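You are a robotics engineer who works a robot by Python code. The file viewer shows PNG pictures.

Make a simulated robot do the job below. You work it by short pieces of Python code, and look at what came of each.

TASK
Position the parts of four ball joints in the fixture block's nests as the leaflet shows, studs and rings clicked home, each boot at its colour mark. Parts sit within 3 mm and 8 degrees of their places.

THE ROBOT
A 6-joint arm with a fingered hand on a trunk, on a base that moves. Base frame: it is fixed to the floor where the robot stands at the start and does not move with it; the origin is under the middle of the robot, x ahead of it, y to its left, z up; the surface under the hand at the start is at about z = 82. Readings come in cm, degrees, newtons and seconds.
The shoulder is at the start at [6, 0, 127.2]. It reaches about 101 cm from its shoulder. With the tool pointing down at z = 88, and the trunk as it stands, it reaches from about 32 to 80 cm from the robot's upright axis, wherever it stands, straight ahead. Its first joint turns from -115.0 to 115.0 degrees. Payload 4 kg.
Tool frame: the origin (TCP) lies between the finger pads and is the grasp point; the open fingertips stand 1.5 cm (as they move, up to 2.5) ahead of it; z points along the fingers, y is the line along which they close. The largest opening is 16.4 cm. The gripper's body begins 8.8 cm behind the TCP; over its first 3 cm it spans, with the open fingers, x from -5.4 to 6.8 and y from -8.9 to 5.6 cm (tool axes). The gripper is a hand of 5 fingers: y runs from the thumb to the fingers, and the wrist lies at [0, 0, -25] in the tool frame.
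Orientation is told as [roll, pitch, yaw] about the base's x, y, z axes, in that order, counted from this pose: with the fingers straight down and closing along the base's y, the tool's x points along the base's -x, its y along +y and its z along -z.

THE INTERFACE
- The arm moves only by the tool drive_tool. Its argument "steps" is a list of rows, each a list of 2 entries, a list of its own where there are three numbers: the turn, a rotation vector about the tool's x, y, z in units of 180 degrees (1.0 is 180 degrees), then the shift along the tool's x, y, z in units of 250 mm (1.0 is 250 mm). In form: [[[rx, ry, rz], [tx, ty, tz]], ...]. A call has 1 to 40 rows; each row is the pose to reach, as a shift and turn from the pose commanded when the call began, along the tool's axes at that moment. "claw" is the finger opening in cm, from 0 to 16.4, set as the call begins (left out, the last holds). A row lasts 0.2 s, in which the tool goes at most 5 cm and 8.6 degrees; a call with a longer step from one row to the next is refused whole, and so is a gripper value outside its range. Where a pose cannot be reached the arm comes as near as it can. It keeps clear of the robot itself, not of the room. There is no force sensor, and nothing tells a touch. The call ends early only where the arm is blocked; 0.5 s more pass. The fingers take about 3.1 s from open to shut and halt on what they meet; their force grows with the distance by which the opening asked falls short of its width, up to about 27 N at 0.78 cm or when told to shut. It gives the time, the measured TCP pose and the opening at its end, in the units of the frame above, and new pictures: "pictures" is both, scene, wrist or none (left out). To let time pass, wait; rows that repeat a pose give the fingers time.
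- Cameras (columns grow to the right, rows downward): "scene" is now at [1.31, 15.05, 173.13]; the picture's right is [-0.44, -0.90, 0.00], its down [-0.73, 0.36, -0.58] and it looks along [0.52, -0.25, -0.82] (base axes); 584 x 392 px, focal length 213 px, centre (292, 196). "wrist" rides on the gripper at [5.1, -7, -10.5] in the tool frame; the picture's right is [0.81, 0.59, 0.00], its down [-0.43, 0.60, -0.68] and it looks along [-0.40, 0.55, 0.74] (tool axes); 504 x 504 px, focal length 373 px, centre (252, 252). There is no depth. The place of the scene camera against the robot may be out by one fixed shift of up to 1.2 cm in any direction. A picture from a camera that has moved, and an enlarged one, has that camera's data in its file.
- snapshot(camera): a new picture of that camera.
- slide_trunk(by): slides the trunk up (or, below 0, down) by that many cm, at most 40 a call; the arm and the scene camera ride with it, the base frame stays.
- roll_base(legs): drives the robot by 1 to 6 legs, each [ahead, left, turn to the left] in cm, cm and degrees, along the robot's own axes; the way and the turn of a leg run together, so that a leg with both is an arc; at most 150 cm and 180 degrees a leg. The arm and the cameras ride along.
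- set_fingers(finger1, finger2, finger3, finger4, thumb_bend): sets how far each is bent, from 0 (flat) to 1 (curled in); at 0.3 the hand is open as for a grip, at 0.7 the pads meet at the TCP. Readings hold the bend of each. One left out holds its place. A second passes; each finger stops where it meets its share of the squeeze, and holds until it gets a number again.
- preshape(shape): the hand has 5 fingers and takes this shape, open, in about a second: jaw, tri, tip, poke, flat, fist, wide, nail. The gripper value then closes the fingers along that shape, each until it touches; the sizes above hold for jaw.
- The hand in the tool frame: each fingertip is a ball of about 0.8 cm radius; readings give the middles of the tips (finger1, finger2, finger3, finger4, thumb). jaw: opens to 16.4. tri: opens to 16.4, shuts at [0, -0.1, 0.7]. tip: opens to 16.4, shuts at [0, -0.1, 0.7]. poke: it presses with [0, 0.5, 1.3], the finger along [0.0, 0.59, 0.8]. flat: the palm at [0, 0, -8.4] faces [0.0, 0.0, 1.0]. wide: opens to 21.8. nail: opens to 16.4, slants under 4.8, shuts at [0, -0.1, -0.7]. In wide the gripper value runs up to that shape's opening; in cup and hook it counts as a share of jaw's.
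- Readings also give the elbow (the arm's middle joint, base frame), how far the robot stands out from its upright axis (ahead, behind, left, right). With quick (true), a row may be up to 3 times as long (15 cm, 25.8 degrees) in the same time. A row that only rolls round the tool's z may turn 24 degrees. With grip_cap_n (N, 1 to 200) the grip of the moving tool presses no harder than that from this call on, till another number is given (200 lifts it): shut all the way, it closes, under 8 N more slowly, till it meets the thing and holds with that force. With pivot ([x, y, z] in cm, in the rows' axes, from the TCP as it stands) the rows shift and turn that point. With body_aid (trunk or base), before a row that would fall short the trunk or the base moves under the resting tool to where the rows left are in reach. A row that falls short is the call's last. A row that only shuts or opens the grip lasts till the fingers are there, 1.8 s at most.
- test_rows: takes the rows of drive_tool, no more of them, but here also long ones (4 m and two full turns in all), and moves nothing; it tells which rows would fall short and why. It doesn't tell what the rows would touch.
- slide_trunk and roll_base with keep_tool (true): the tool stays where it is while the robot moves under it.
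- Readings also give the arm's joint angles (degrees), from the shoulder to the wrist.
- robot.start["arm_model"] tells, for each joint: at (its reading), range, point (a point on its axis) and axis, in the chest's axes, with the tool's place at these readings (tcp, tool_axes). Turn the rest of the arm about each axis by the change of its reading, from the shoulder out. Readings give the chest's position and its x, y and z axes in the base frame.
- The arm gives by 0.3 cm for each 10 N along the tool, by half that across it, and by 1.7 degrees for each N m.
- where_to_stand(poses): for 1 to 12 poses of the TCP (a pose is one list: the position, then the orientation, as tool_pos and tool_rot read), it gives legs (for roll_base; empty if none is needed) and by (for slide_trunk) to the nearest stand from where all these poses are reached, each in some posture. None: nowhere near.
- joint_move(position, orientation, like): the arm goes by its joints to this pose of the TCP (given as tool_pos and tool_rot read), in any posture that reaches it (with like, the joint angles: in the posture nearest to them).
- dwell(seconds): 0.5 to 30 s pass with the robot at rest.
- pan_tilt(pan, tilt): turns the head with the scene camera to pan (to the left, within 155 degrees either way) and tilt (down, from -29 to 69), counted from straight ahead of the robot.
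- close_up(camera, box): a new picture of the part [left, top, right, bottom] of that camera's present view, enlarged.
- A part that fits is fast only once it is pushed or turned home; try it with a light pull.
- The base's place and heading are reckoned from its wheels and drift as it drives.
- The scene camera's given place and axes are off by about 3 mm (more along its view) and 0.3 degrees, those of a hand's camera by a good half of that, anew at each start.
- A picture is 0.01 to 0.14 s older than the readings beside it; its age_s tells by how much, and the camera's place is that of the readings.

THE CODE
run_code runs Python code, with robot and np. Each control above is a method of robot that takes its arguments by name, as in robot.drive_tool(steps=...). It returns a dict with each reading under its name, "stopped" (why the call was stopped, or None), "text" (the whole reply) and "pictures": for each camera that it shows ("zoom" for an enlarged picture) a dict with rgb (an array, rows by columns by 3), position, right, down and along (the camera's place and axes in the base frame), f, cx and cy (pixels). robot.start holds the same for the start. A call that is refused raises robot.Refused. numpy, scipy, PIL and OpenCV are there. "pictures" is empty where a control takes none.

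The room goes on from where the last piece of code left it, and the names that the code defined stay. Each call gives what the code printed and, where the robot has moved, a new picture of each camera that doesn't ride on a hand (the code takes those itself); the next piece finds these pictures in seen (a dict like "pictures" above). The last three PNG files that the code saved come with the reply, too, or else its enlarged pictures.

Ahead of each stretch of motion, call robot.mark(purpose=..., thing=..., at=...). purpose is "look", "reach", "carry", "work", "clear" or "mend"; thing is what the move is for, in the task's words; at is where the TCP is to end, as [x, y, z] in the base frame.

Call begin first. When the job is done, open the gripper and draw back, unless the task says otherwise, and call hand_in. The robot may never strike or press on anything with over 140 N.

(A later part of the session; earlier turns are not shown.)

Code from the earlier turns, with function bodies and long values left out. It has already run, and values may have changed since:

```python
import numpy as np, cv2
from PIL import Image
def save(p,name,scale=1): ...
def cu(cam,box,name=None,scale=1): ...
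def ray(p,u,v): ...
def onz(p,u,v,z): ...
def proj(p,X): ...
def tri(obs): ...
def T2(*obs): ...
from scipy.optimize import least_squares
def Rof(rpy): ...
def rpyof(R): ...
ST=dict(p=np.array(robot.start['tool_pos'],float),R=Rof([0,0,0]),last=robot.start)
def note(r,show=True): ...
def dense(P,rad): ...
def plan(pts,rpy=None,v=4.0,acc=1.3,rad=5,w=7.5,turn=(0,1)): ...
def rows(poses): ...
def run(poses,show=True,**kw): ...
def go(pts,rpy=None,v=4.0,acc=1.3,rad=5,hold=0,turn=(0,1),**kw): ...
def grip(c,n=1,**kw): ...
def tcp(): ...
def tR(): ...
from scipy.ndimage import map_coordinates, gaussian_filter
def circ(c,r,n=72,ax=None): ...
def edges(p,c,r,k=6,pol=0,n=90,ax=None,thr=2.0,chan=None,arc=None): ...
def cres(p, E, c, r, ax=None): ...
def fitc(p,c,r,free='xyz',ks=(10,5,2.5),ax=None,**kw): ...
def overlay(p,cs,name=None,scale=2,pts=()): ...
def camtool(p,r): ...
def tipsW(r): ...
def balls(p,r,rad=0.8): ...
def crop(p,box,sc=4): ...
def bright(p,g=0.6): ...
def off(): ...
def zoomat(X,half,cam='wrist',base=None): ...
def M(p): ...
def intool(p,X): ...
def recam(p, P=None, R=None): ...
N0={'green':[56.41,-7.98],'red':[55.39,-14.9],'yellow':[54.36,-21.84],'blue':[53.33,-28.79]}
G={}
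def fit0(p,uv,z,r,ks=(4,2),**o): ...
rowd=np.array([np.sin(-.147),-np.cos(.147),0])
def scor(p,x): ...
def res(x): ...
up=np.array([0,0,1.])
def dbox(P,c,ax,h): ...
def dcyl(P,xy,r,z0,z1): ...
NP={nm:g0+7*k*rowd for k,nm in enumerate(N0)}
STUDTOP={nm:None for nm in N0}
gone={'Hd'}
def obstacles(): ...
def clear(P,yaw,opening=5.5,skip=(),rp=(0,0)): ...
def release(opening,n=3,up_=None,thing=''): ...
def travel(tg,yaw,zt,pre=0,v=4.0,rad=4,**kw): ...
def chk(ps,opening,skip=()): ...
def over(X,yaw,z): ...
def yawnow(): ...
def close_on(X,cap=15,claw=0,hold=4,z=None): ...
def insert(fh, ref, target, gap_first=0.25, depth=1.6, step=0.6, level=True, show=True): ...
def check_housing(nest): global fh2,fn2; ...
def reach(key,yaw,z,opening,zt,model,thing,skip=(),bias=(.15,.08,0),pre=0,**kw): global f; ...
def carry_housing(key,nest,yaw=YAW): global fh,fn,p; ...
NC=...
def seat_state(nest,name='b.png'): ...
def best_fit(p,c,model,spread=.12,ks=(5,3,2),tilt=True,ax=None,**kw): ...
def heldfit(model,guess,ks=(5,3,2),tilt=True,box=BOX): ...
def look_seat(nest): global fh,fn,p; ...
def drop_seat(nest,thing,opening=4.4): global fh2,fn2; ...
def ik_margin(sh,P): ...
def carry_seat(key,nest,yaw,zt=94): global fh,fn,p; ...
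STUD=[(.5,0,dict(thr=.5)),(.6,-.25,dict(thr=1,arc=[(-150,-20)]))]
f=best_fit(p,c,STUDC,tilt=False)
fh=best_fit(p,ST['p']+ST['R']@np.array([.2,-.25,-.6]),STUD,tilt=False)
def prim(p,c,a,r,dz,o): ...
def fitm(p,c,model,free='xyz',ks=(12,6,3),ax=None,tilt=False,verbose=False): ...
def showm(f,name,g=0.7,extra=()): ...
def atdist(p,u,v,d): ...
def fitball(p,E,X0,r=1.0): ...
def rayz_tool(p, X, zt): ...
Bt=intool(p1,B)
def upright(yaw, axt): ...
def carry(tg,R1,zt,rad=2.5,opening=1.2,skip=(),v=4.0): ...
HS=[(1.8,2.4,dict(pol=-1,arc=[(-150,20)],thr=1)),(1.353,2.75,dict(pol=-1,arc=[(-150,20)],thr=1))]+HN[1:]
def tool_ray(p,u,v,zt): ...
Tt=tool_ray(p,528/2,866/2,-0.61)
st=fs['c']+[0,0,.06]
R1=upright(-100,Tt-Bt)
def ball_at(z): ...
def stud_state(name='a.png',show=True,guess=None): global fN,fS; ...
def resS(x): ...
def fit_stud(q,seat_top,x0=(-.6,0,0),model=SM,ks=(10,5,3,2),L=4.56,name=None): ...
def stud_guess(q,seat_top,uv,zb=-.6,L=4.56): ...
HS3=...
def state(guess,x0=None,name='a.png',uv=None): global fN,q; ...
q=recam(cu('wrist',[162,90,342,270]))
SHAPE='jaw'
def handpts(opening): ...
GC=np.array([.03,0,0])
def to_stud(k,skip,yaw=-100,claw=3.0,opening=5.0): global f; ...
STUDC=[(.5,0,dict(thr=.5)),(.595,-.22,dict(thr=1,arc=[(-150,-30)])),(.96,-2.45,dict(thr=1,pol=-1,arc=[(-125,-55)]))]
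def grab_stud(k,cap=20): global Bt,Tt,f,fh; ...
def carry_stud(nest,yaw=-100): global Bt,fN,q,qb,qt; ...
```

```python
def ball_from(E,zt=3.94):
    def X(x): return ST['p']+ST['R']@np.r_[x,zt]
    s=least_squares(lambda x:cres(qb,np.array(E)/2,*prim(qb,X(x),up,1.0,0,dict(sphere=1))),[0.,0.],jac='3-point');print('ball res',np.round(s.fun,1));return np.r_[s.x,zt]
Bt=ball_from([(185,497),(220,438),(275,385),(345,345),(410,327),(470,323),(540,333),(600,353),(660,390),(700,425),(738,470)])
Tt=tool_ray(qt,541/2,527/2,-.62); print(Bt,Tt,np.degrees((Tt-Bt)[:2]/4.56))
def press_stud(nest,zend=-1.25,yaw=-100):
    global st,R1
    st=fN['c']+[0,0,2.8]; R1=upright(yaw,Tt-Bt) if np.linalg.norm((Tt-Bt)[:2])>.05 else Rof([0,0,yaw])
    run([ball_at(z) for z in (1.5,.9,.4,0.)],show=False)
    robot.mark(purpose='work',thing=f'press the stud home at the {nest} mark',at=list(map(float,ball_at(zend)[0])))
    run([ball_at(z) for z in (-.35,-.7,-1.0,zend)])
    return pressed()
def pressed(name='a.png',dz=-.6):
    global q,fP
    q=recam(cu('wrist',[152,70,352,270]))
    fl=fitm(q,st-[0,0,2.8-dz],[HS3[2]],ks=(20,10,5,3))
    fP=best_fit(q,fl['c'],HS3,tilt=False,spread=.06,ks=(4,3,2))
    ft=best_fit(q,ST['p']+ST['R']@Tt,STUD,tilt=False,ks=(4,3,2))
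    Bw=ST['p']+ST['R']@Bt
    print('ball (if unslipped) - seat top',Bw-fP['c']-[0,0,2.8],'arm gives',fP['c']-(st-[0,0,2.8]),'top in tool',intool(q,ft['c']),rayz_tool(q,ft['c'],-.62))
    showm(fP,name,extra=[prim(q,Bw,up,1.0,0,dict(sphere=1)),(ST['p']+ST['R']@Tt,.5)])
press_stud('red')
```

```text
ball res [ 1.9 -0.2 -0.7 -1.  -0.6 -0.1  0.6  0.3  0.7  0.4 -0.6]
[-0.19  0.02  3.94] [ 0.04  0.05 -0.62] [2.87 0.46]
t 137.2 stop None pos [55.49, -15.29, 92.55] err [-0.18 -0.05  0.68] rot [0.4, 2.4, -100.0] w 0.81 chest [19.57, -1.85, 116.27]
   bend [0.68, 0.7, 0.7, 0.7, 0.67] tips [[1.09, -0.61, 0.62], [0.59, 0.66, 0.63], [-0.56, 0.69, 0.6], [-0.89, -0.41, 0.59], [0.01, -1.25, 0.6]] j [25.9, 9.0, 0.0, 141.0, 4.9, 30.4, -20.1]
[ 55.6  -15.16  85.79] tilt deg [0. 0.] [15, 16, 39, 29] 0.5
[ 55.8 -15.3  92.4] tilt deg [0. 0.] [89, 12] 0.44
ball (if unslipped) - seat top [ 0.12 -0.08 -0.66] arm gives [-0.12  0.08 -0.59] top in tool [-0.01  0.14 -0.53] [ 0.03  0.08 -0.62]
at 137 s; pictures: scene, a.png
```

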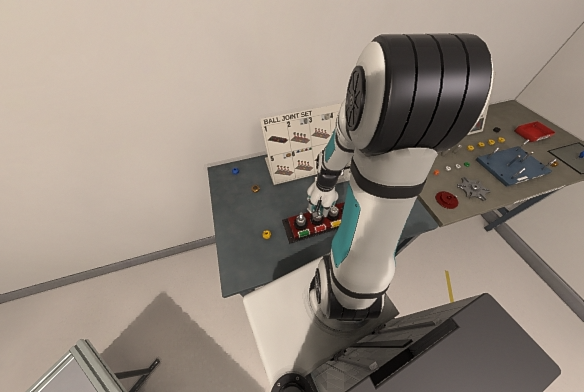

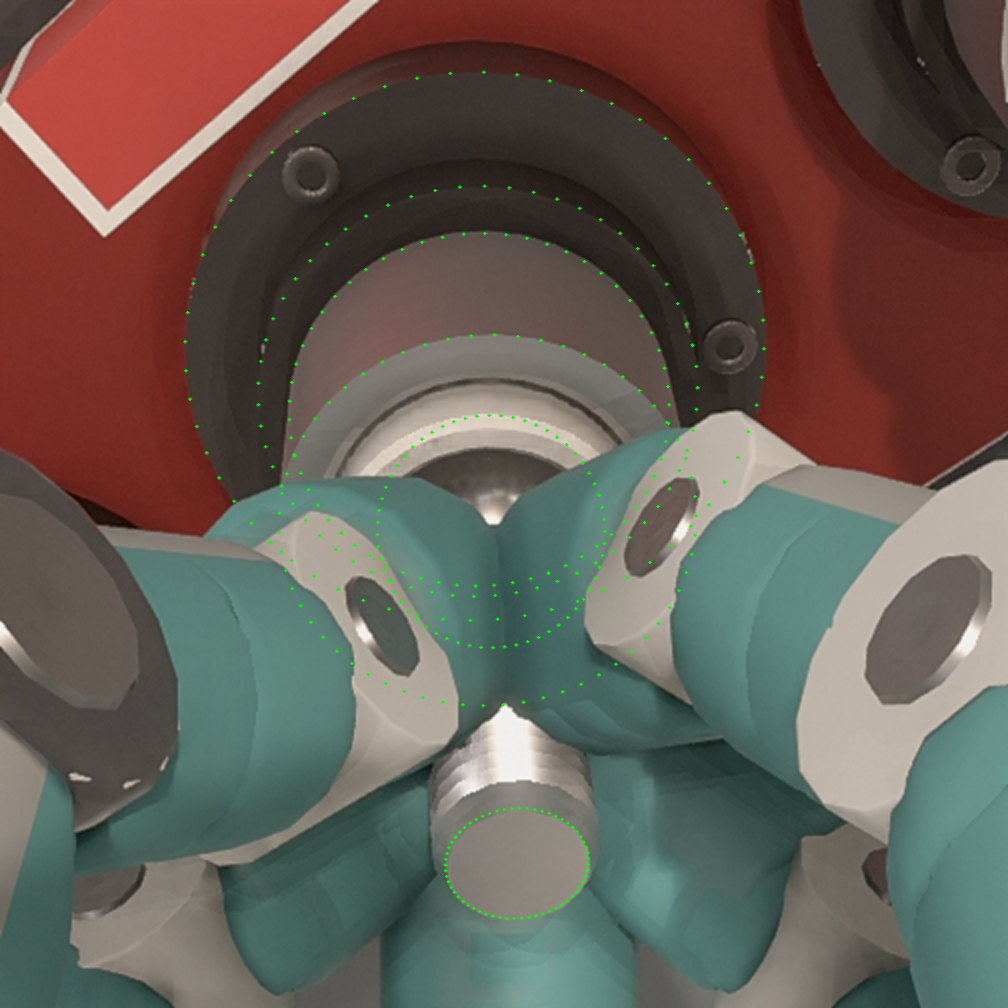

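```python
def pull_stud(nest,corr=(0,0,0)):
    global q
    robot.mark(purpose='work',thing=f'light pull on the stud at the {nest} mark',at=list(map(float,ball_at(-.3)[0])))
    def at(z): P,R=ball_at(z); return (P+corr,R)
    run([at(z) for z in (-.85,-.5,-.25)],show=False)
    q=recam(cu('wrist',[152,70,352,270]))
    fl=fitm(q,st-[0,0,2.8],[HS3[2]],ks=(20,10,5,3)); fl=fitm(q,fl['c'],HS3[2:],ks=(5,3,2))
    Bw=ST['p']+ST['R']@Bt
    showm(fl,'a.png',extra=[(Bw+[0,0,.6],1.353),(fl['c']+[0,0,2.75],1.353)])
    e1,_=edges(q,Bw+[0,0,.6],1.353,14,pol=-1,arc=[(-110,-70)],thr=1)
    print('ball - nominal seat top',Bw-fl['c']-[0,0,2.8],'seat edge off the carried position (px)',np.median(cres(q,e1,Bw+[0,0,.6],1.353)),'off the resting position',np.median(cres(q,e1,fl['c']+[0,0,2.75],1.353)))
    return at
def finish_stud(nest,at):
    global q
    run([at(z) for z in (-.6,-.9)],show=False)
    release(5.0,thing=f'stud at the {nest} mark'); STUDTOP[nest]=93.2
    q=recam(cu('wrist',[162,90,342,270]))
    fh_=best_fit(q,st-[0,0,.4],[(1.8,0,dict(arc=[(-125,-55),(-10,45),(135,190)],thr=1)),(1.8,-2.1,dict(arc=[(-130,-50)],thr=1))],tilt=False)
    fs_=best_fit(q,fh_['c']+[0,0,.35],[(1.353,0,dict(pol=-1,arc=[(-210,30)],thr=1))],tilt=False,spread=.05,ks=(4,3,2))
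    print('seat-housing',fs_['c']-fh_['c']); stc=fs_['c']+[0,0,.06]; NC[nest]=fh_['c']-[0,0,2.4]
    ft=best_fit(q,stc+[0,0,3.92],STUD,tilt=False,spread=.15)
    fit_stud(q,stc,stud_guess(q,stc,proj(q,ft['c'])[0],zb=-.62),ks=(5,3,2),model=STUDC+[(.97,-2.47,dict(thr=1,arc=[(-10,50),(130,190)]))],name='b.png')
at=pull_stud('red',np.array([-.06,.04,0]))
```

```text
ball - nominal seat top [-0.   -0.07  0.53] seat edge off the carried position (px) -3.2469465354899607 off the resting position 30.31187255386313
at 138 s; pictures: scene, a.png
```

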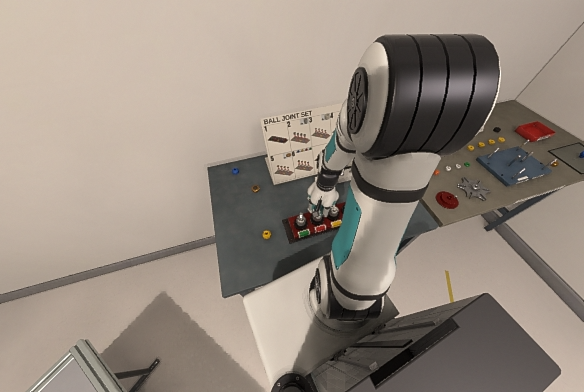

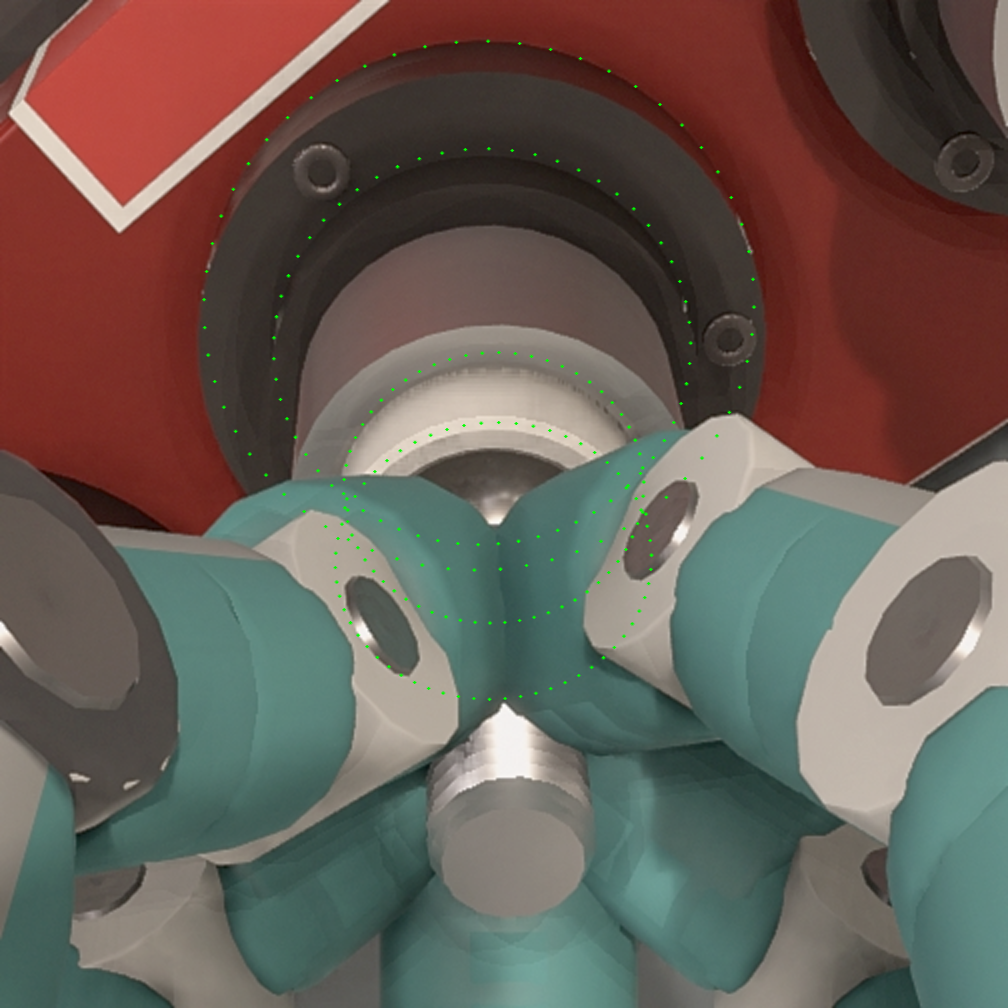

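```python
finish_stud('red',at)
```

```text
[ 55.57 -15.09  88.72] tilt deg [0. 0.] [40, 20] 0.32
[ 55.57 -15.12  89.09] tilt deg [0. 0.] [53] 0.35
seat-housing [ 0.   -0.03  0.37]
[ 55.71 -15.21  92.92] tilt deg [0. 0.] [85, 15] 0.44
ball depth -0.66 tilt [ 0.76 -0.22] total 0.8 inl 138 / 166
at 141 s; pictures: scene, b.png
```

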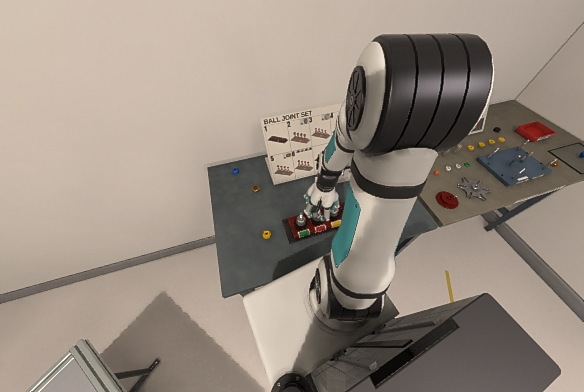

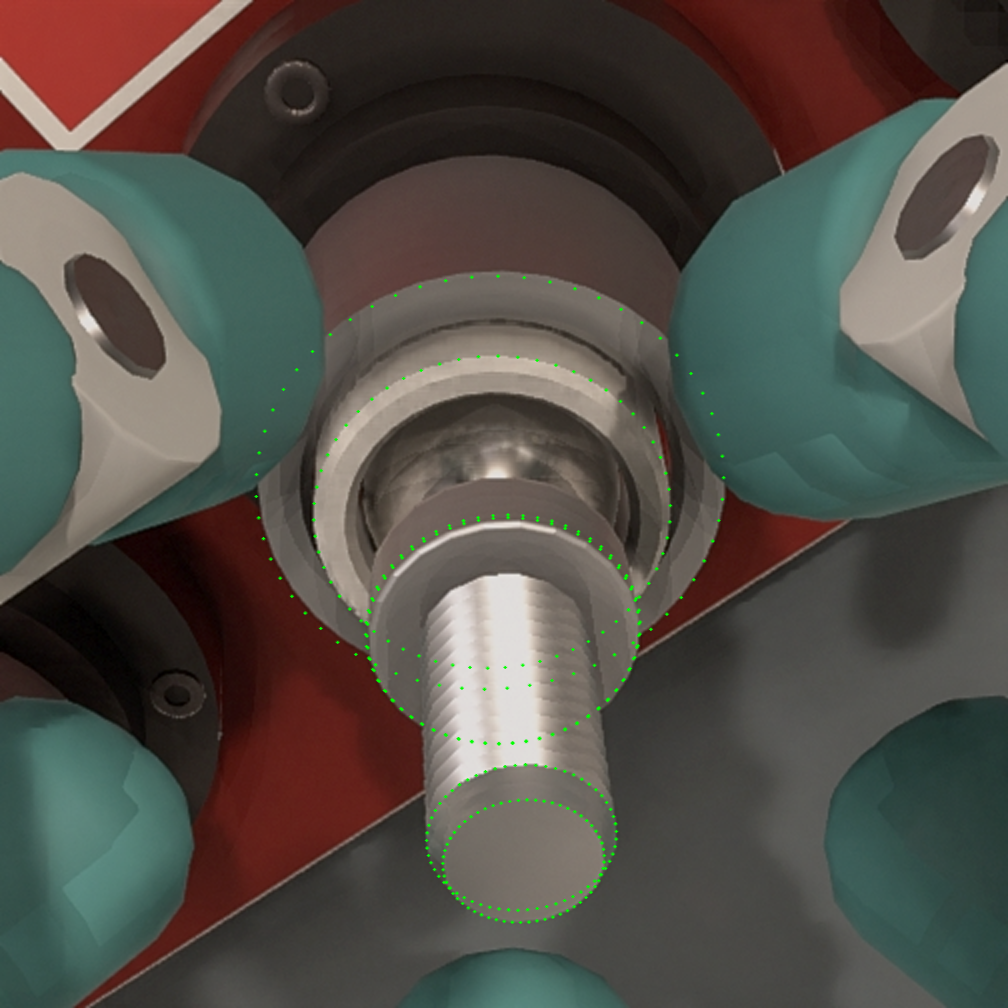

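```python
for k in (2,3): G[f'T{k}']=G[f'T{k}']+[.09,.07,.05]
NC['yellow']=NC['red']+7*rowd+[.1,-.1,.05];NC['blue']=NC['red']+14*rowd+[.1,-.1,.05]
to_stud(2,['nest red','stud red'],claw=3.6)
assert f['n'][0]>50 and np.linalg.norm(f['c']-G['T2'])<.6
grab_stud(2)
assert np.linalg.norm(Tt[:2])<.35
carry_stud('yellow')
```

```text
clearance (1.61, 'T3 row 12/13') | every row is in reach
t 144.2 stop None pos [71.48, -37.85, 90.22] err [-0.04  0.07  0.22] rot [0.1, 0.0, -100.0] w 3.65 chest [19.68, -2.11, 116.15]
   bend [0.61, 0.62, 0.61, 0.61, 0.61] tips [[2.5, -0.84, 0.6], [1.47, 1.91, 0.6], [-1.43, 2.12, 0.71], [-2.52, -0.74, 0.66], [-0.02, -2.56, 0.61]] j [38.2, 41.1, 0.0, 92.4, 0.0, 46.3, -28.2]
[ 71.34 -37.9   87.27] tilt deg [0. 0.] [83, 9] 0.43
moved [-0.18 -0.01 -0.17]
[ 71.41 -37.96  87.29] tilt deg [0. 0.] [86, 28, 10] 0.39
in tool [-0.02  0.08 -0.57] width 2.56
[0.68, 0.7, 0.7, 0.7, 0.67] [[1.26, -0.25, 0.54], [0.54, 0.78, 0.54], [-0.49, 0.71, 0.73], [-0.79, -0.39, 0.58], [-0.04, -1.17, 0.58]] 0.84
[ 71.17 -37.6   87.66] tilt deg [0. 0.] [57, 14] 0.44
held in tool [ 0.35 -0.3  -0.99] width 0.84
top [ 0.17 -0.04 -0.62]
clearance (1.4, 'T3 row 0/13') | every row is in reach
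t 151.1 stop None pos [54.31, -22.16, 95.12] err [-0.31 -0.02  0.01] rot [0.1, -0.1, -100.0] w 0.81 chest [19.62, -1.92, 116.21]
   bend [0.68, 0.7, 0.7, 0.7, 0.67] tips [[1.3, -0.46, 0.58], [0.54, 0.78, 0.54], [-0.51, 0.56, 0.69], [-0.79, -0.39, 0.58], [-0.04, -1.17, 0.58]] j [35.0, 7.4, 0.0, 137.1, 0.0, 35.4, -25.1]
[ 54.59 -22.14  86.63] tilt deg [0. 0.] [37, 17, 41, 29] 0.5
seat top - ball [-0.05 -0.02 -1.74]
at 151 s; pictures: scene, a.png, b.png, c.png
```

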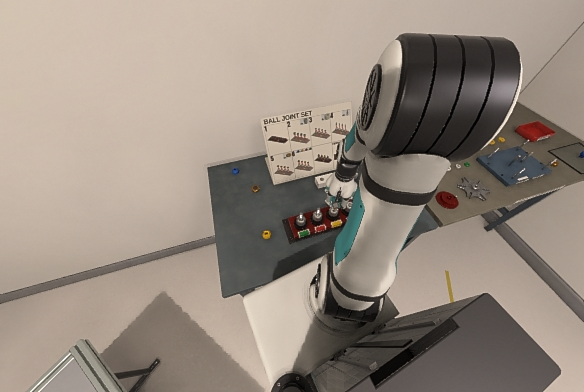

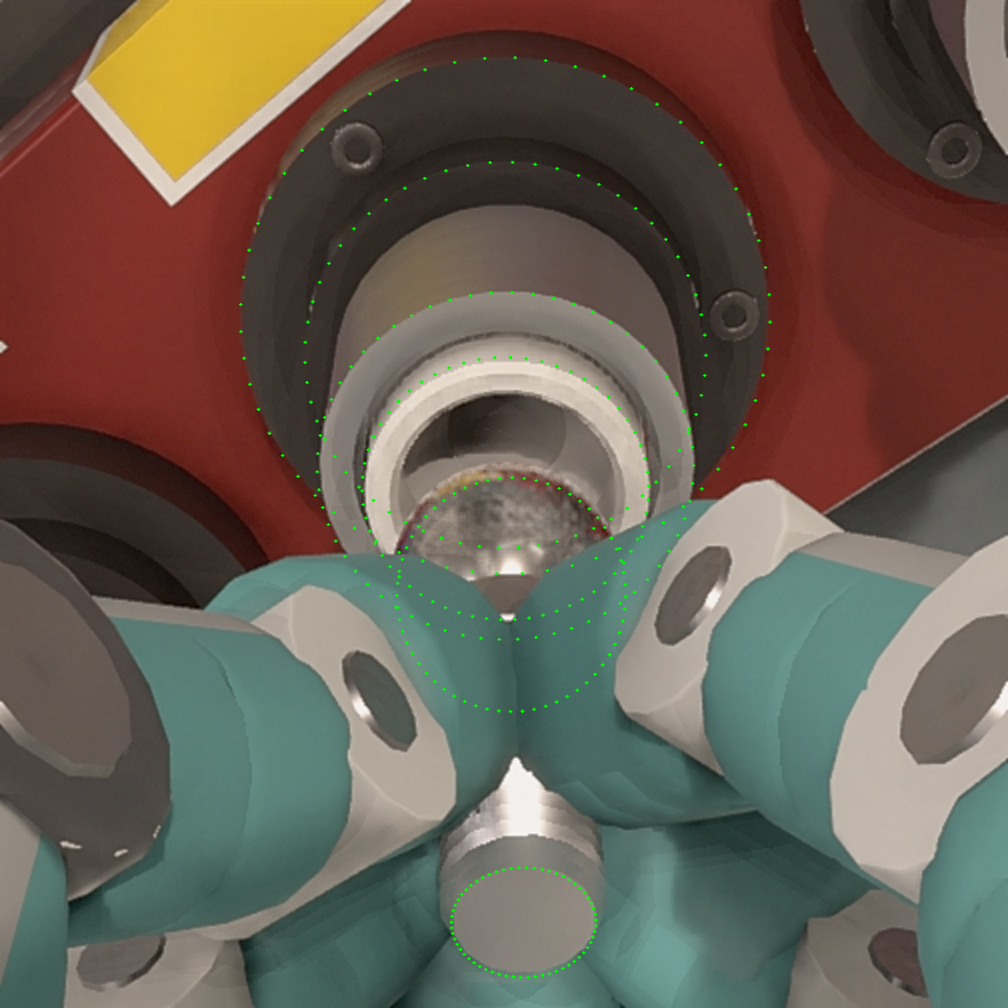

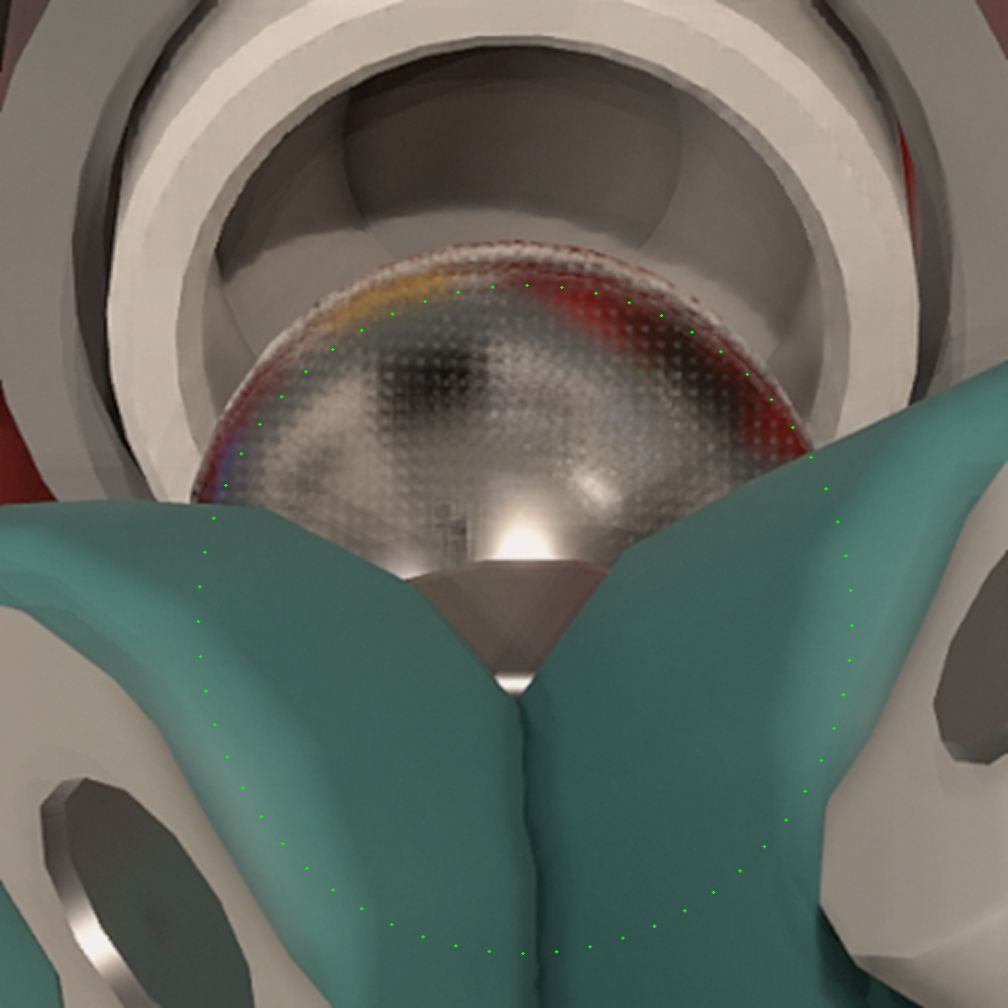

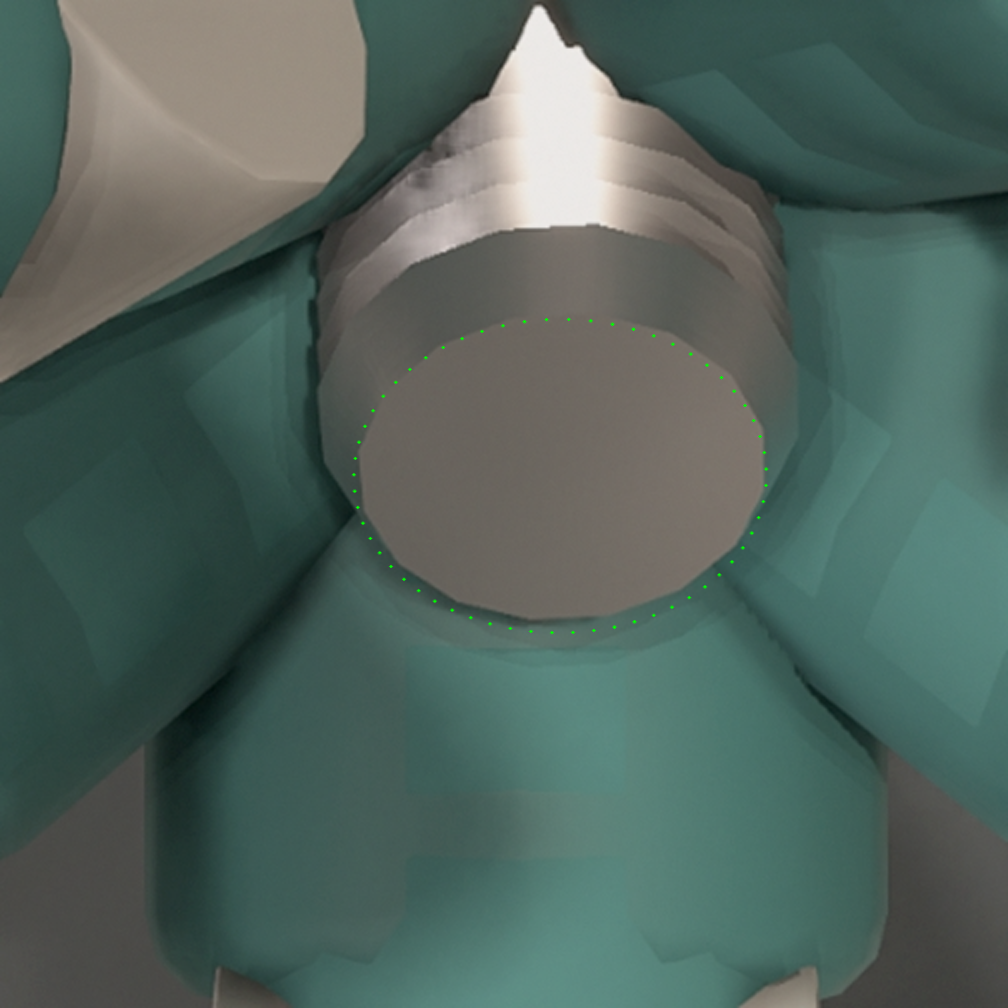

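```python
def refit_seat():
    global fN
    fl=fitm(q,fN['c'],HS3[2:],ks=(5,3,2),verbose=True)
    fs=fitm(q,fl['c']+[0,0,2.75],[(1.353,0,dict(pol=-1,arc=[(-200,20)],thr=1))],free='xy',ks=(6,3,2),verbose=True)
    fN=dict(c=fs['c']-[0,0,2.75])
refit_seat()
Bt=ball_from([(191,500),(208,445),(240,385),(290,325),(350,281),(420,251),(510,240),(590,250),(660,277),(720,315),(770,372),(812,448)],zt=4.02)
Tt=tool_ray(qt,562/2,468/2,-.54); print(Bt,Tt,np.degrees((Tt-Bt)[:2]/4.56))
fN['c']=fN['c']+[-.04,.03,0]
press_stud('yellow')
```

```text
[ 54.61 -22.17  86.49] tilt deg [0. 0.] [40, 29] 0.25
[ 54.67 -22.19  89.24] tilt deg [0. 0.] [51] 0.34
ball res [ 0.2  0.1  0.2 -0.3 -0.3 -0.4  0.5  0.4  0.2 -0.9  0.2  0.3]
[ 0.06 -0.1   4.02] [ 0.15 -0.02 -0.54] [1.22 1.02]
t 153.4 stop None pos [54.51, -22.24, 92.47] err [-0.12  0.07  0.41] rot [1.5, 0.9, -99.9] w 0.77 chest [19.52, -1.87, 116.25]
   bend [0.68, 0.7, 0.7, 0.7, 0.67] tips [[1.3, -0.46, 0.58], [0.73, 0.81, 0.56], [-0.36, 0.7, 0.66], [-0.79, -0.39, 0.58], [-0.04, -1.17, 0.58]] j [36.2, 11.3, 0.0, 137.4, 2.9, 30.5, -28.7]
[ 54.45 -22.09  86.09] tilt deg [0. 0.] [16, 29, 36, 29] 0.48
[ 54.71 -22.23  92.51] tilt deg [0. 0.] [89, 13] 0.4
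ball (if unslipped) - seat top [ 0.17 -0.07 -0.85] arm gives [-0.17  0.07 -0.4 ] top in tool [ 0.09  0.08 -0.45] [ 0.18 -0.04 -0.62]
at 153 s; pictures: scene, a.png
```

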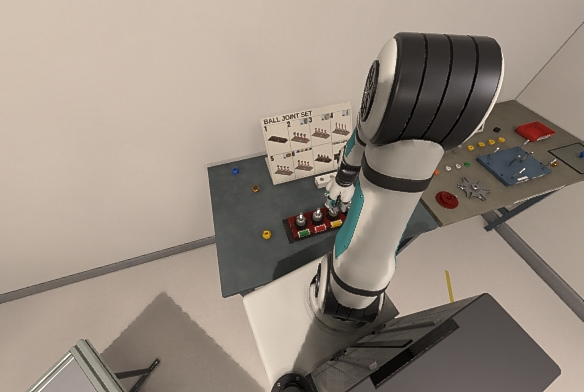

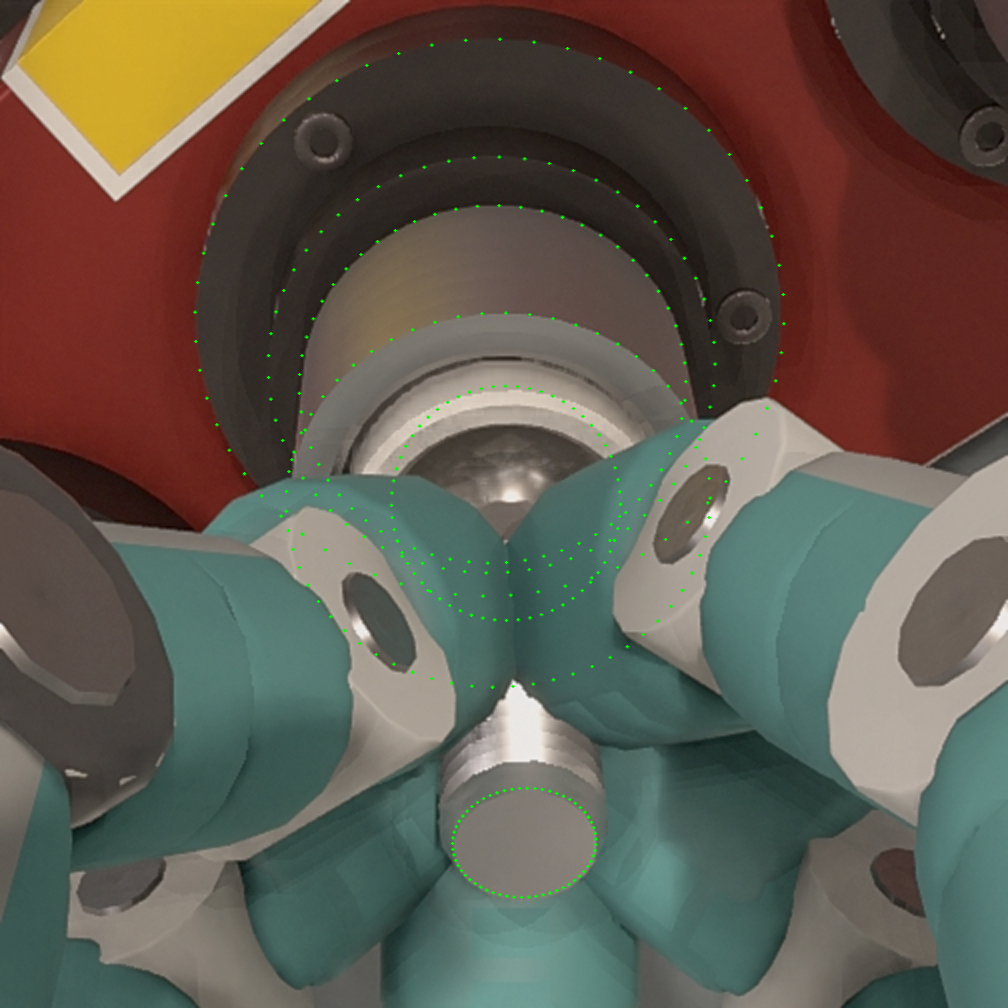

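```python
def column(q):
    # rows of the housing's and the seat's near edges, in the middle of the picture
    g=gaussian_filter(np.asarray(q['rgb']).astype(float)[:,246:256].mean((1,2)),.8); d=np.gradient(g)
    pk=[i for i in range(140,240) if d[i]>2.5 and d[i]>=d[i-1] and d[i]>=d[i+1]]
    nk=140+np.argmin(d[140:240]); return pk,nk
def pull_stud(nest,corr=(0,0,0),zp=-.25):
    global q
    q0=q
    robot.mark(purpose='work',thing=f'light pull on the stud at the {nest} mark',at=list(map(float,ball_at(zp)[0])))
    def at(z): P,R=ball_at(z); return (P+corr,R)
    run([at(z) for z in (-.85,-.5,zp)])
    q=recam(cu('wrist',[152,70,352,270]))
    print('before',column(q0),'after',column(q))
    im=np.concatenate([np.asarray(bright(z)['rgb'])[0:320,130:380] for z in (q0,q)],1); Image.fromarray(im).resize((1250,800),Image.BICUBIC).save('a.png')
    return at
at=pull_stud('yellow',np.array([-.07,.03,0]),zp=-.35)
```

```text
t 154.4 stop None pos [54.27, -22.06, 92.92] err [-0.29  0.22 -0.04] rot [1.2, 1.0, -99.9] w 0.73 chest [19.63, -1.94, 116.19]
   bend [0.67, 0.7, 0.7, 0.7, 0.67] tips [[1.23, -0.42, 0.76], [0.71, 0.66, 0.6], [-0.36, 0.7, 0.66], [-0.79, -0.39, 0.58], [-0.04, -1.17, 0.58]] j [36.2, 10.4, 0.0, 137.7, 2.8, 31.2, -28.6]
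before ([156, 180, 184, 195, 205, 217, 223, 230, 235], np.int64(212)) after ([150, 173, 178, 183, 188, 196, 205, 217, 236], np.int64(212))
at 154 s; pictures: scene, a.png
```

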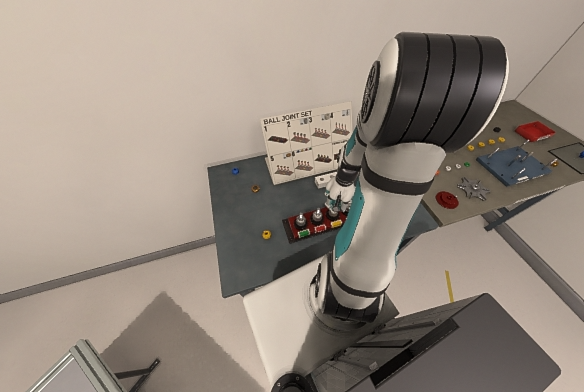

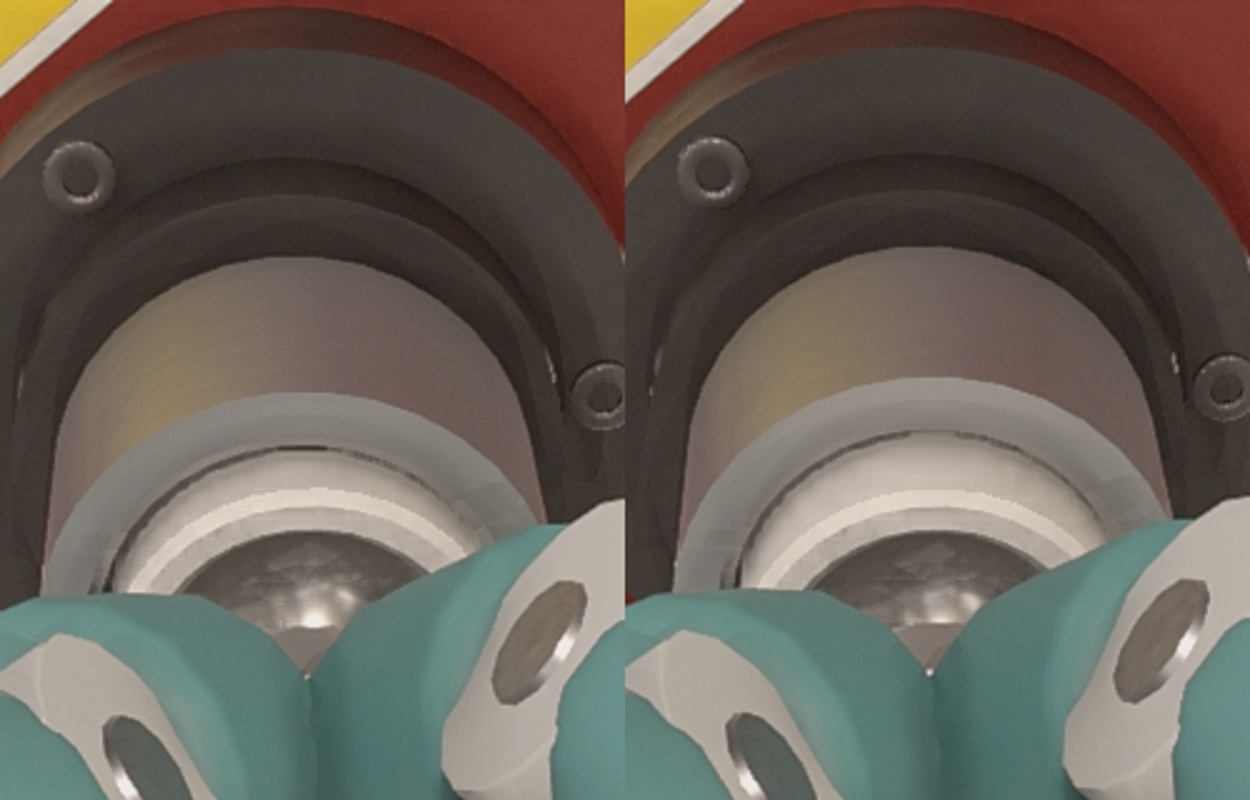

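```python
def finish_stud(nest,at,zd=-.9,opening=5.0):
    global q
    run([at(z) for z in (zd+.3,zd)],show=False)
    release(opening,thing=f'stud at the {nest} mark'); STUDTOP[nest]=93.2
    q=recam(cu('wrist',[162,90,342,270]))
    fh_=best_fit(q,st-[0,0,.4],[(1.8,0,dict(arc=[(-125,-55),(-10,45),(135,190)],thr=1)),(1.8,-2.1,dict(arc=[(-130,-50)],thr=1))],tilt=False)
    fs_=best_fit(q,fh_['c']+[0,0,.35],[(1.353,0,dict(pol=-1,arc=[(-210,30)],thr=1))],tilt=False,spread=.05,ks=(4,3,2))
    print('seat-housing',fs_['c']-fh_['c']); stc=fs_['c']+[0,0,.06]; NC[nest]=fh_['c']-[0,0,2.4]
    ft=best_fit(q,stc+[0,0,3.92],STUD,tilt=False,spread=.15)
    return fit_stud(q,stc,stud_guess(q,stc,proj(q,ft['c'])[0],zb=-.62),ks=(5,3,2),model=STUDC+[(.97,-2.47,dict(thr=1,arc=[(-10,50),(130,190)]))],name='b.png')
x,T,a=finish_stud('yellow',at,zd=-1.0)
```

```text
[ 54.6  -22.15  88.75] tilt deg [0. 0.] [42, 20] 0.4
[ 54.58 -22.16  89.11] tilt deg [0. 0.] [54] 0.29
seat-housing [-0.02 -0.02  0.36]
[ 54.68 -22.26  92.98] tilt deg [0. 0.] [83, 11] 0.44
ball depth -0.64 tilt [ 0.33 -0.34] total 0.5 inl 139 / 168
at 157 s; pictures: scene, b.png
```

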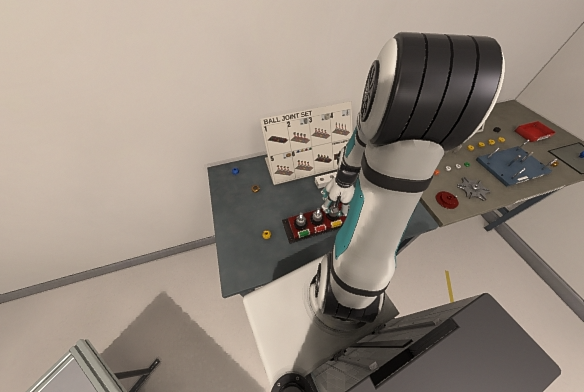

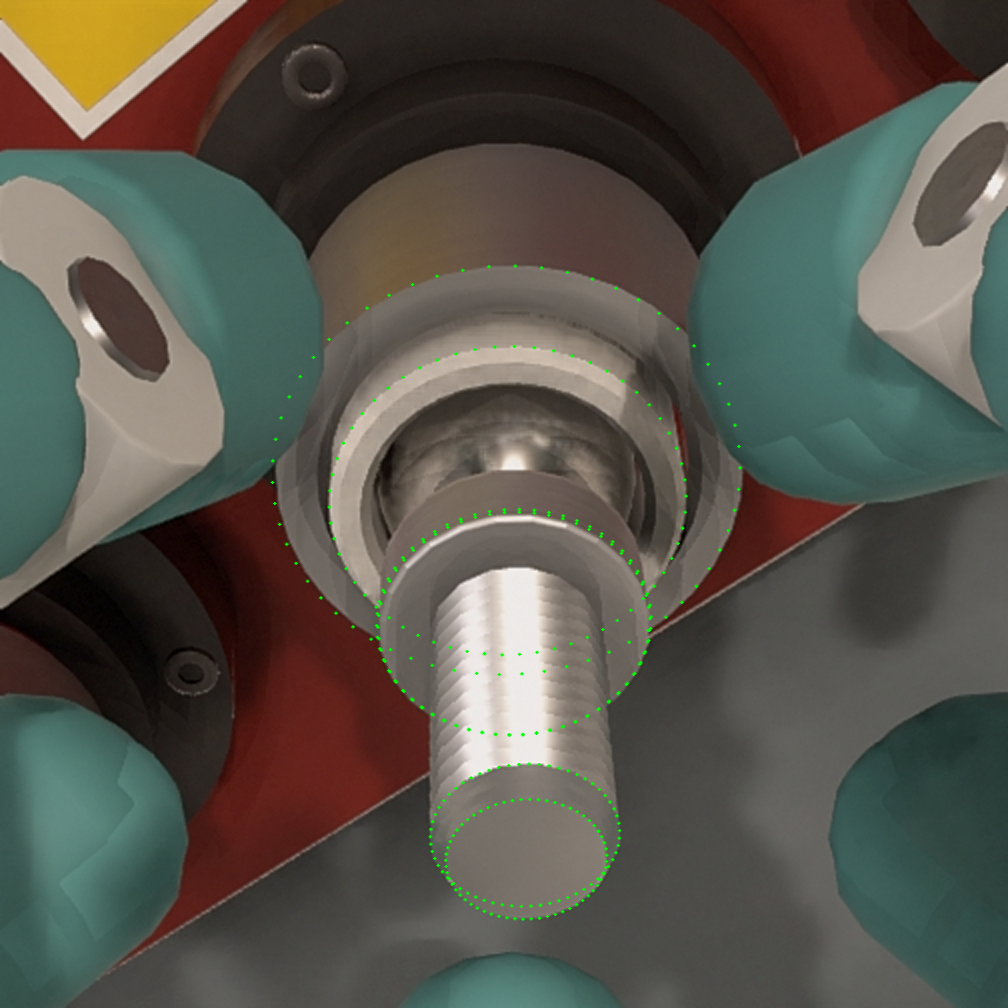

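```python
G['T3']=G['T3']+[-.12,-.03,-.13]
NC['blue']=NC['yellow']+7*rowd+[.03,0,.1]
to_stud(3,['nest yellow','stud yellow'],claw=3.6)
assert f['n'][0]>50 and np.linalg.norm(f['c']-G['T3'])<.6
RINGPIC2=recam(zoomat(G['Rb'],45))
grab_stud(3)
assert np.linalg.norm(Tt[:2])<.35
carry_stud('blue')
```

```text
clearance (1.95, 'stud red row 0/12') | every row is in reach
t 160.4 stop None pos [70.49, -42.93, 90.07] err [-0.15  0.03  0.07] rot [0.4, -0.1, -99.9] w 3.63 chest [19.66, -2.1, 116.23]
   bend [0.61, 0.61, 0.61, 0.62, 0.61] tips [[2.55, -0.79, 0.65], [1.52, 2.13, 0.63], [-1.62, 2.12, 0.65], [-2.36, -0.77, 0.58], [0.03, -2.58, 0.56]] j [42.4, 44.3, 0.0, 86.6, 0.2, 48.6, -32.7]
[ 70.63 -42.92  87.31] tilt deg [0. 0.] [85, 14] 0.44
moved [-0.02  0.01  0.01]
[ 70.67 -42.94  87.29] tilt deg [0. 0.] [85, 24, 12] 0.44
in tool [ 0.02  0.05 -0.52] width 2.52
[0.68, 0.69, 0.7, 0.7, 0.68] [[1.17, -0.34, 0.65], [0.64, 0.92, 0.66], [-0.5, 0.79, 0.73], [-0.94, -0.26, 0.59], [-0.01, -1.19, 0.61]] 0.61
[ 70.92 -43.07  87.05] tilt deg [0. 0.] [61, 16] 0.49
held in tool [-0.06  0.26 -0.38] width 0.61
top [ 0.06  0.1  -0.62]
clearance (4.15, 'stud yellow row 11/12') | every row is in reach
t 166.9 stop None pos [53.47, -29.25, 95.19] err [-0.11 -0.15 -0.  ] rot [0.0, -0.1, -99.9] w 0.61 chest [19.59, -1.9, 116.21]
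   bend [0.68, 0.69, 0.7, 0.7, 0.68] tips [[1.17, -0.34, 0.65], [0.61, 0.84, 0.69], [-0.49, 0.7, 0.59], [-0.86, -0.41, 0.63], [-0.06, -1.16, 0.75]] j [44.3, 12.2, 0.0, 130.2, 0.0, 37.5, -34.5]
[ 53.4  -28.92  86.37] tilt deg [0. 0.] [40, 19, 30, 25] 0.49
seat top - ball [-0.21  0.15 -2.08]
at 167 s; pictures: scene, a.png, b.png, c.png
```

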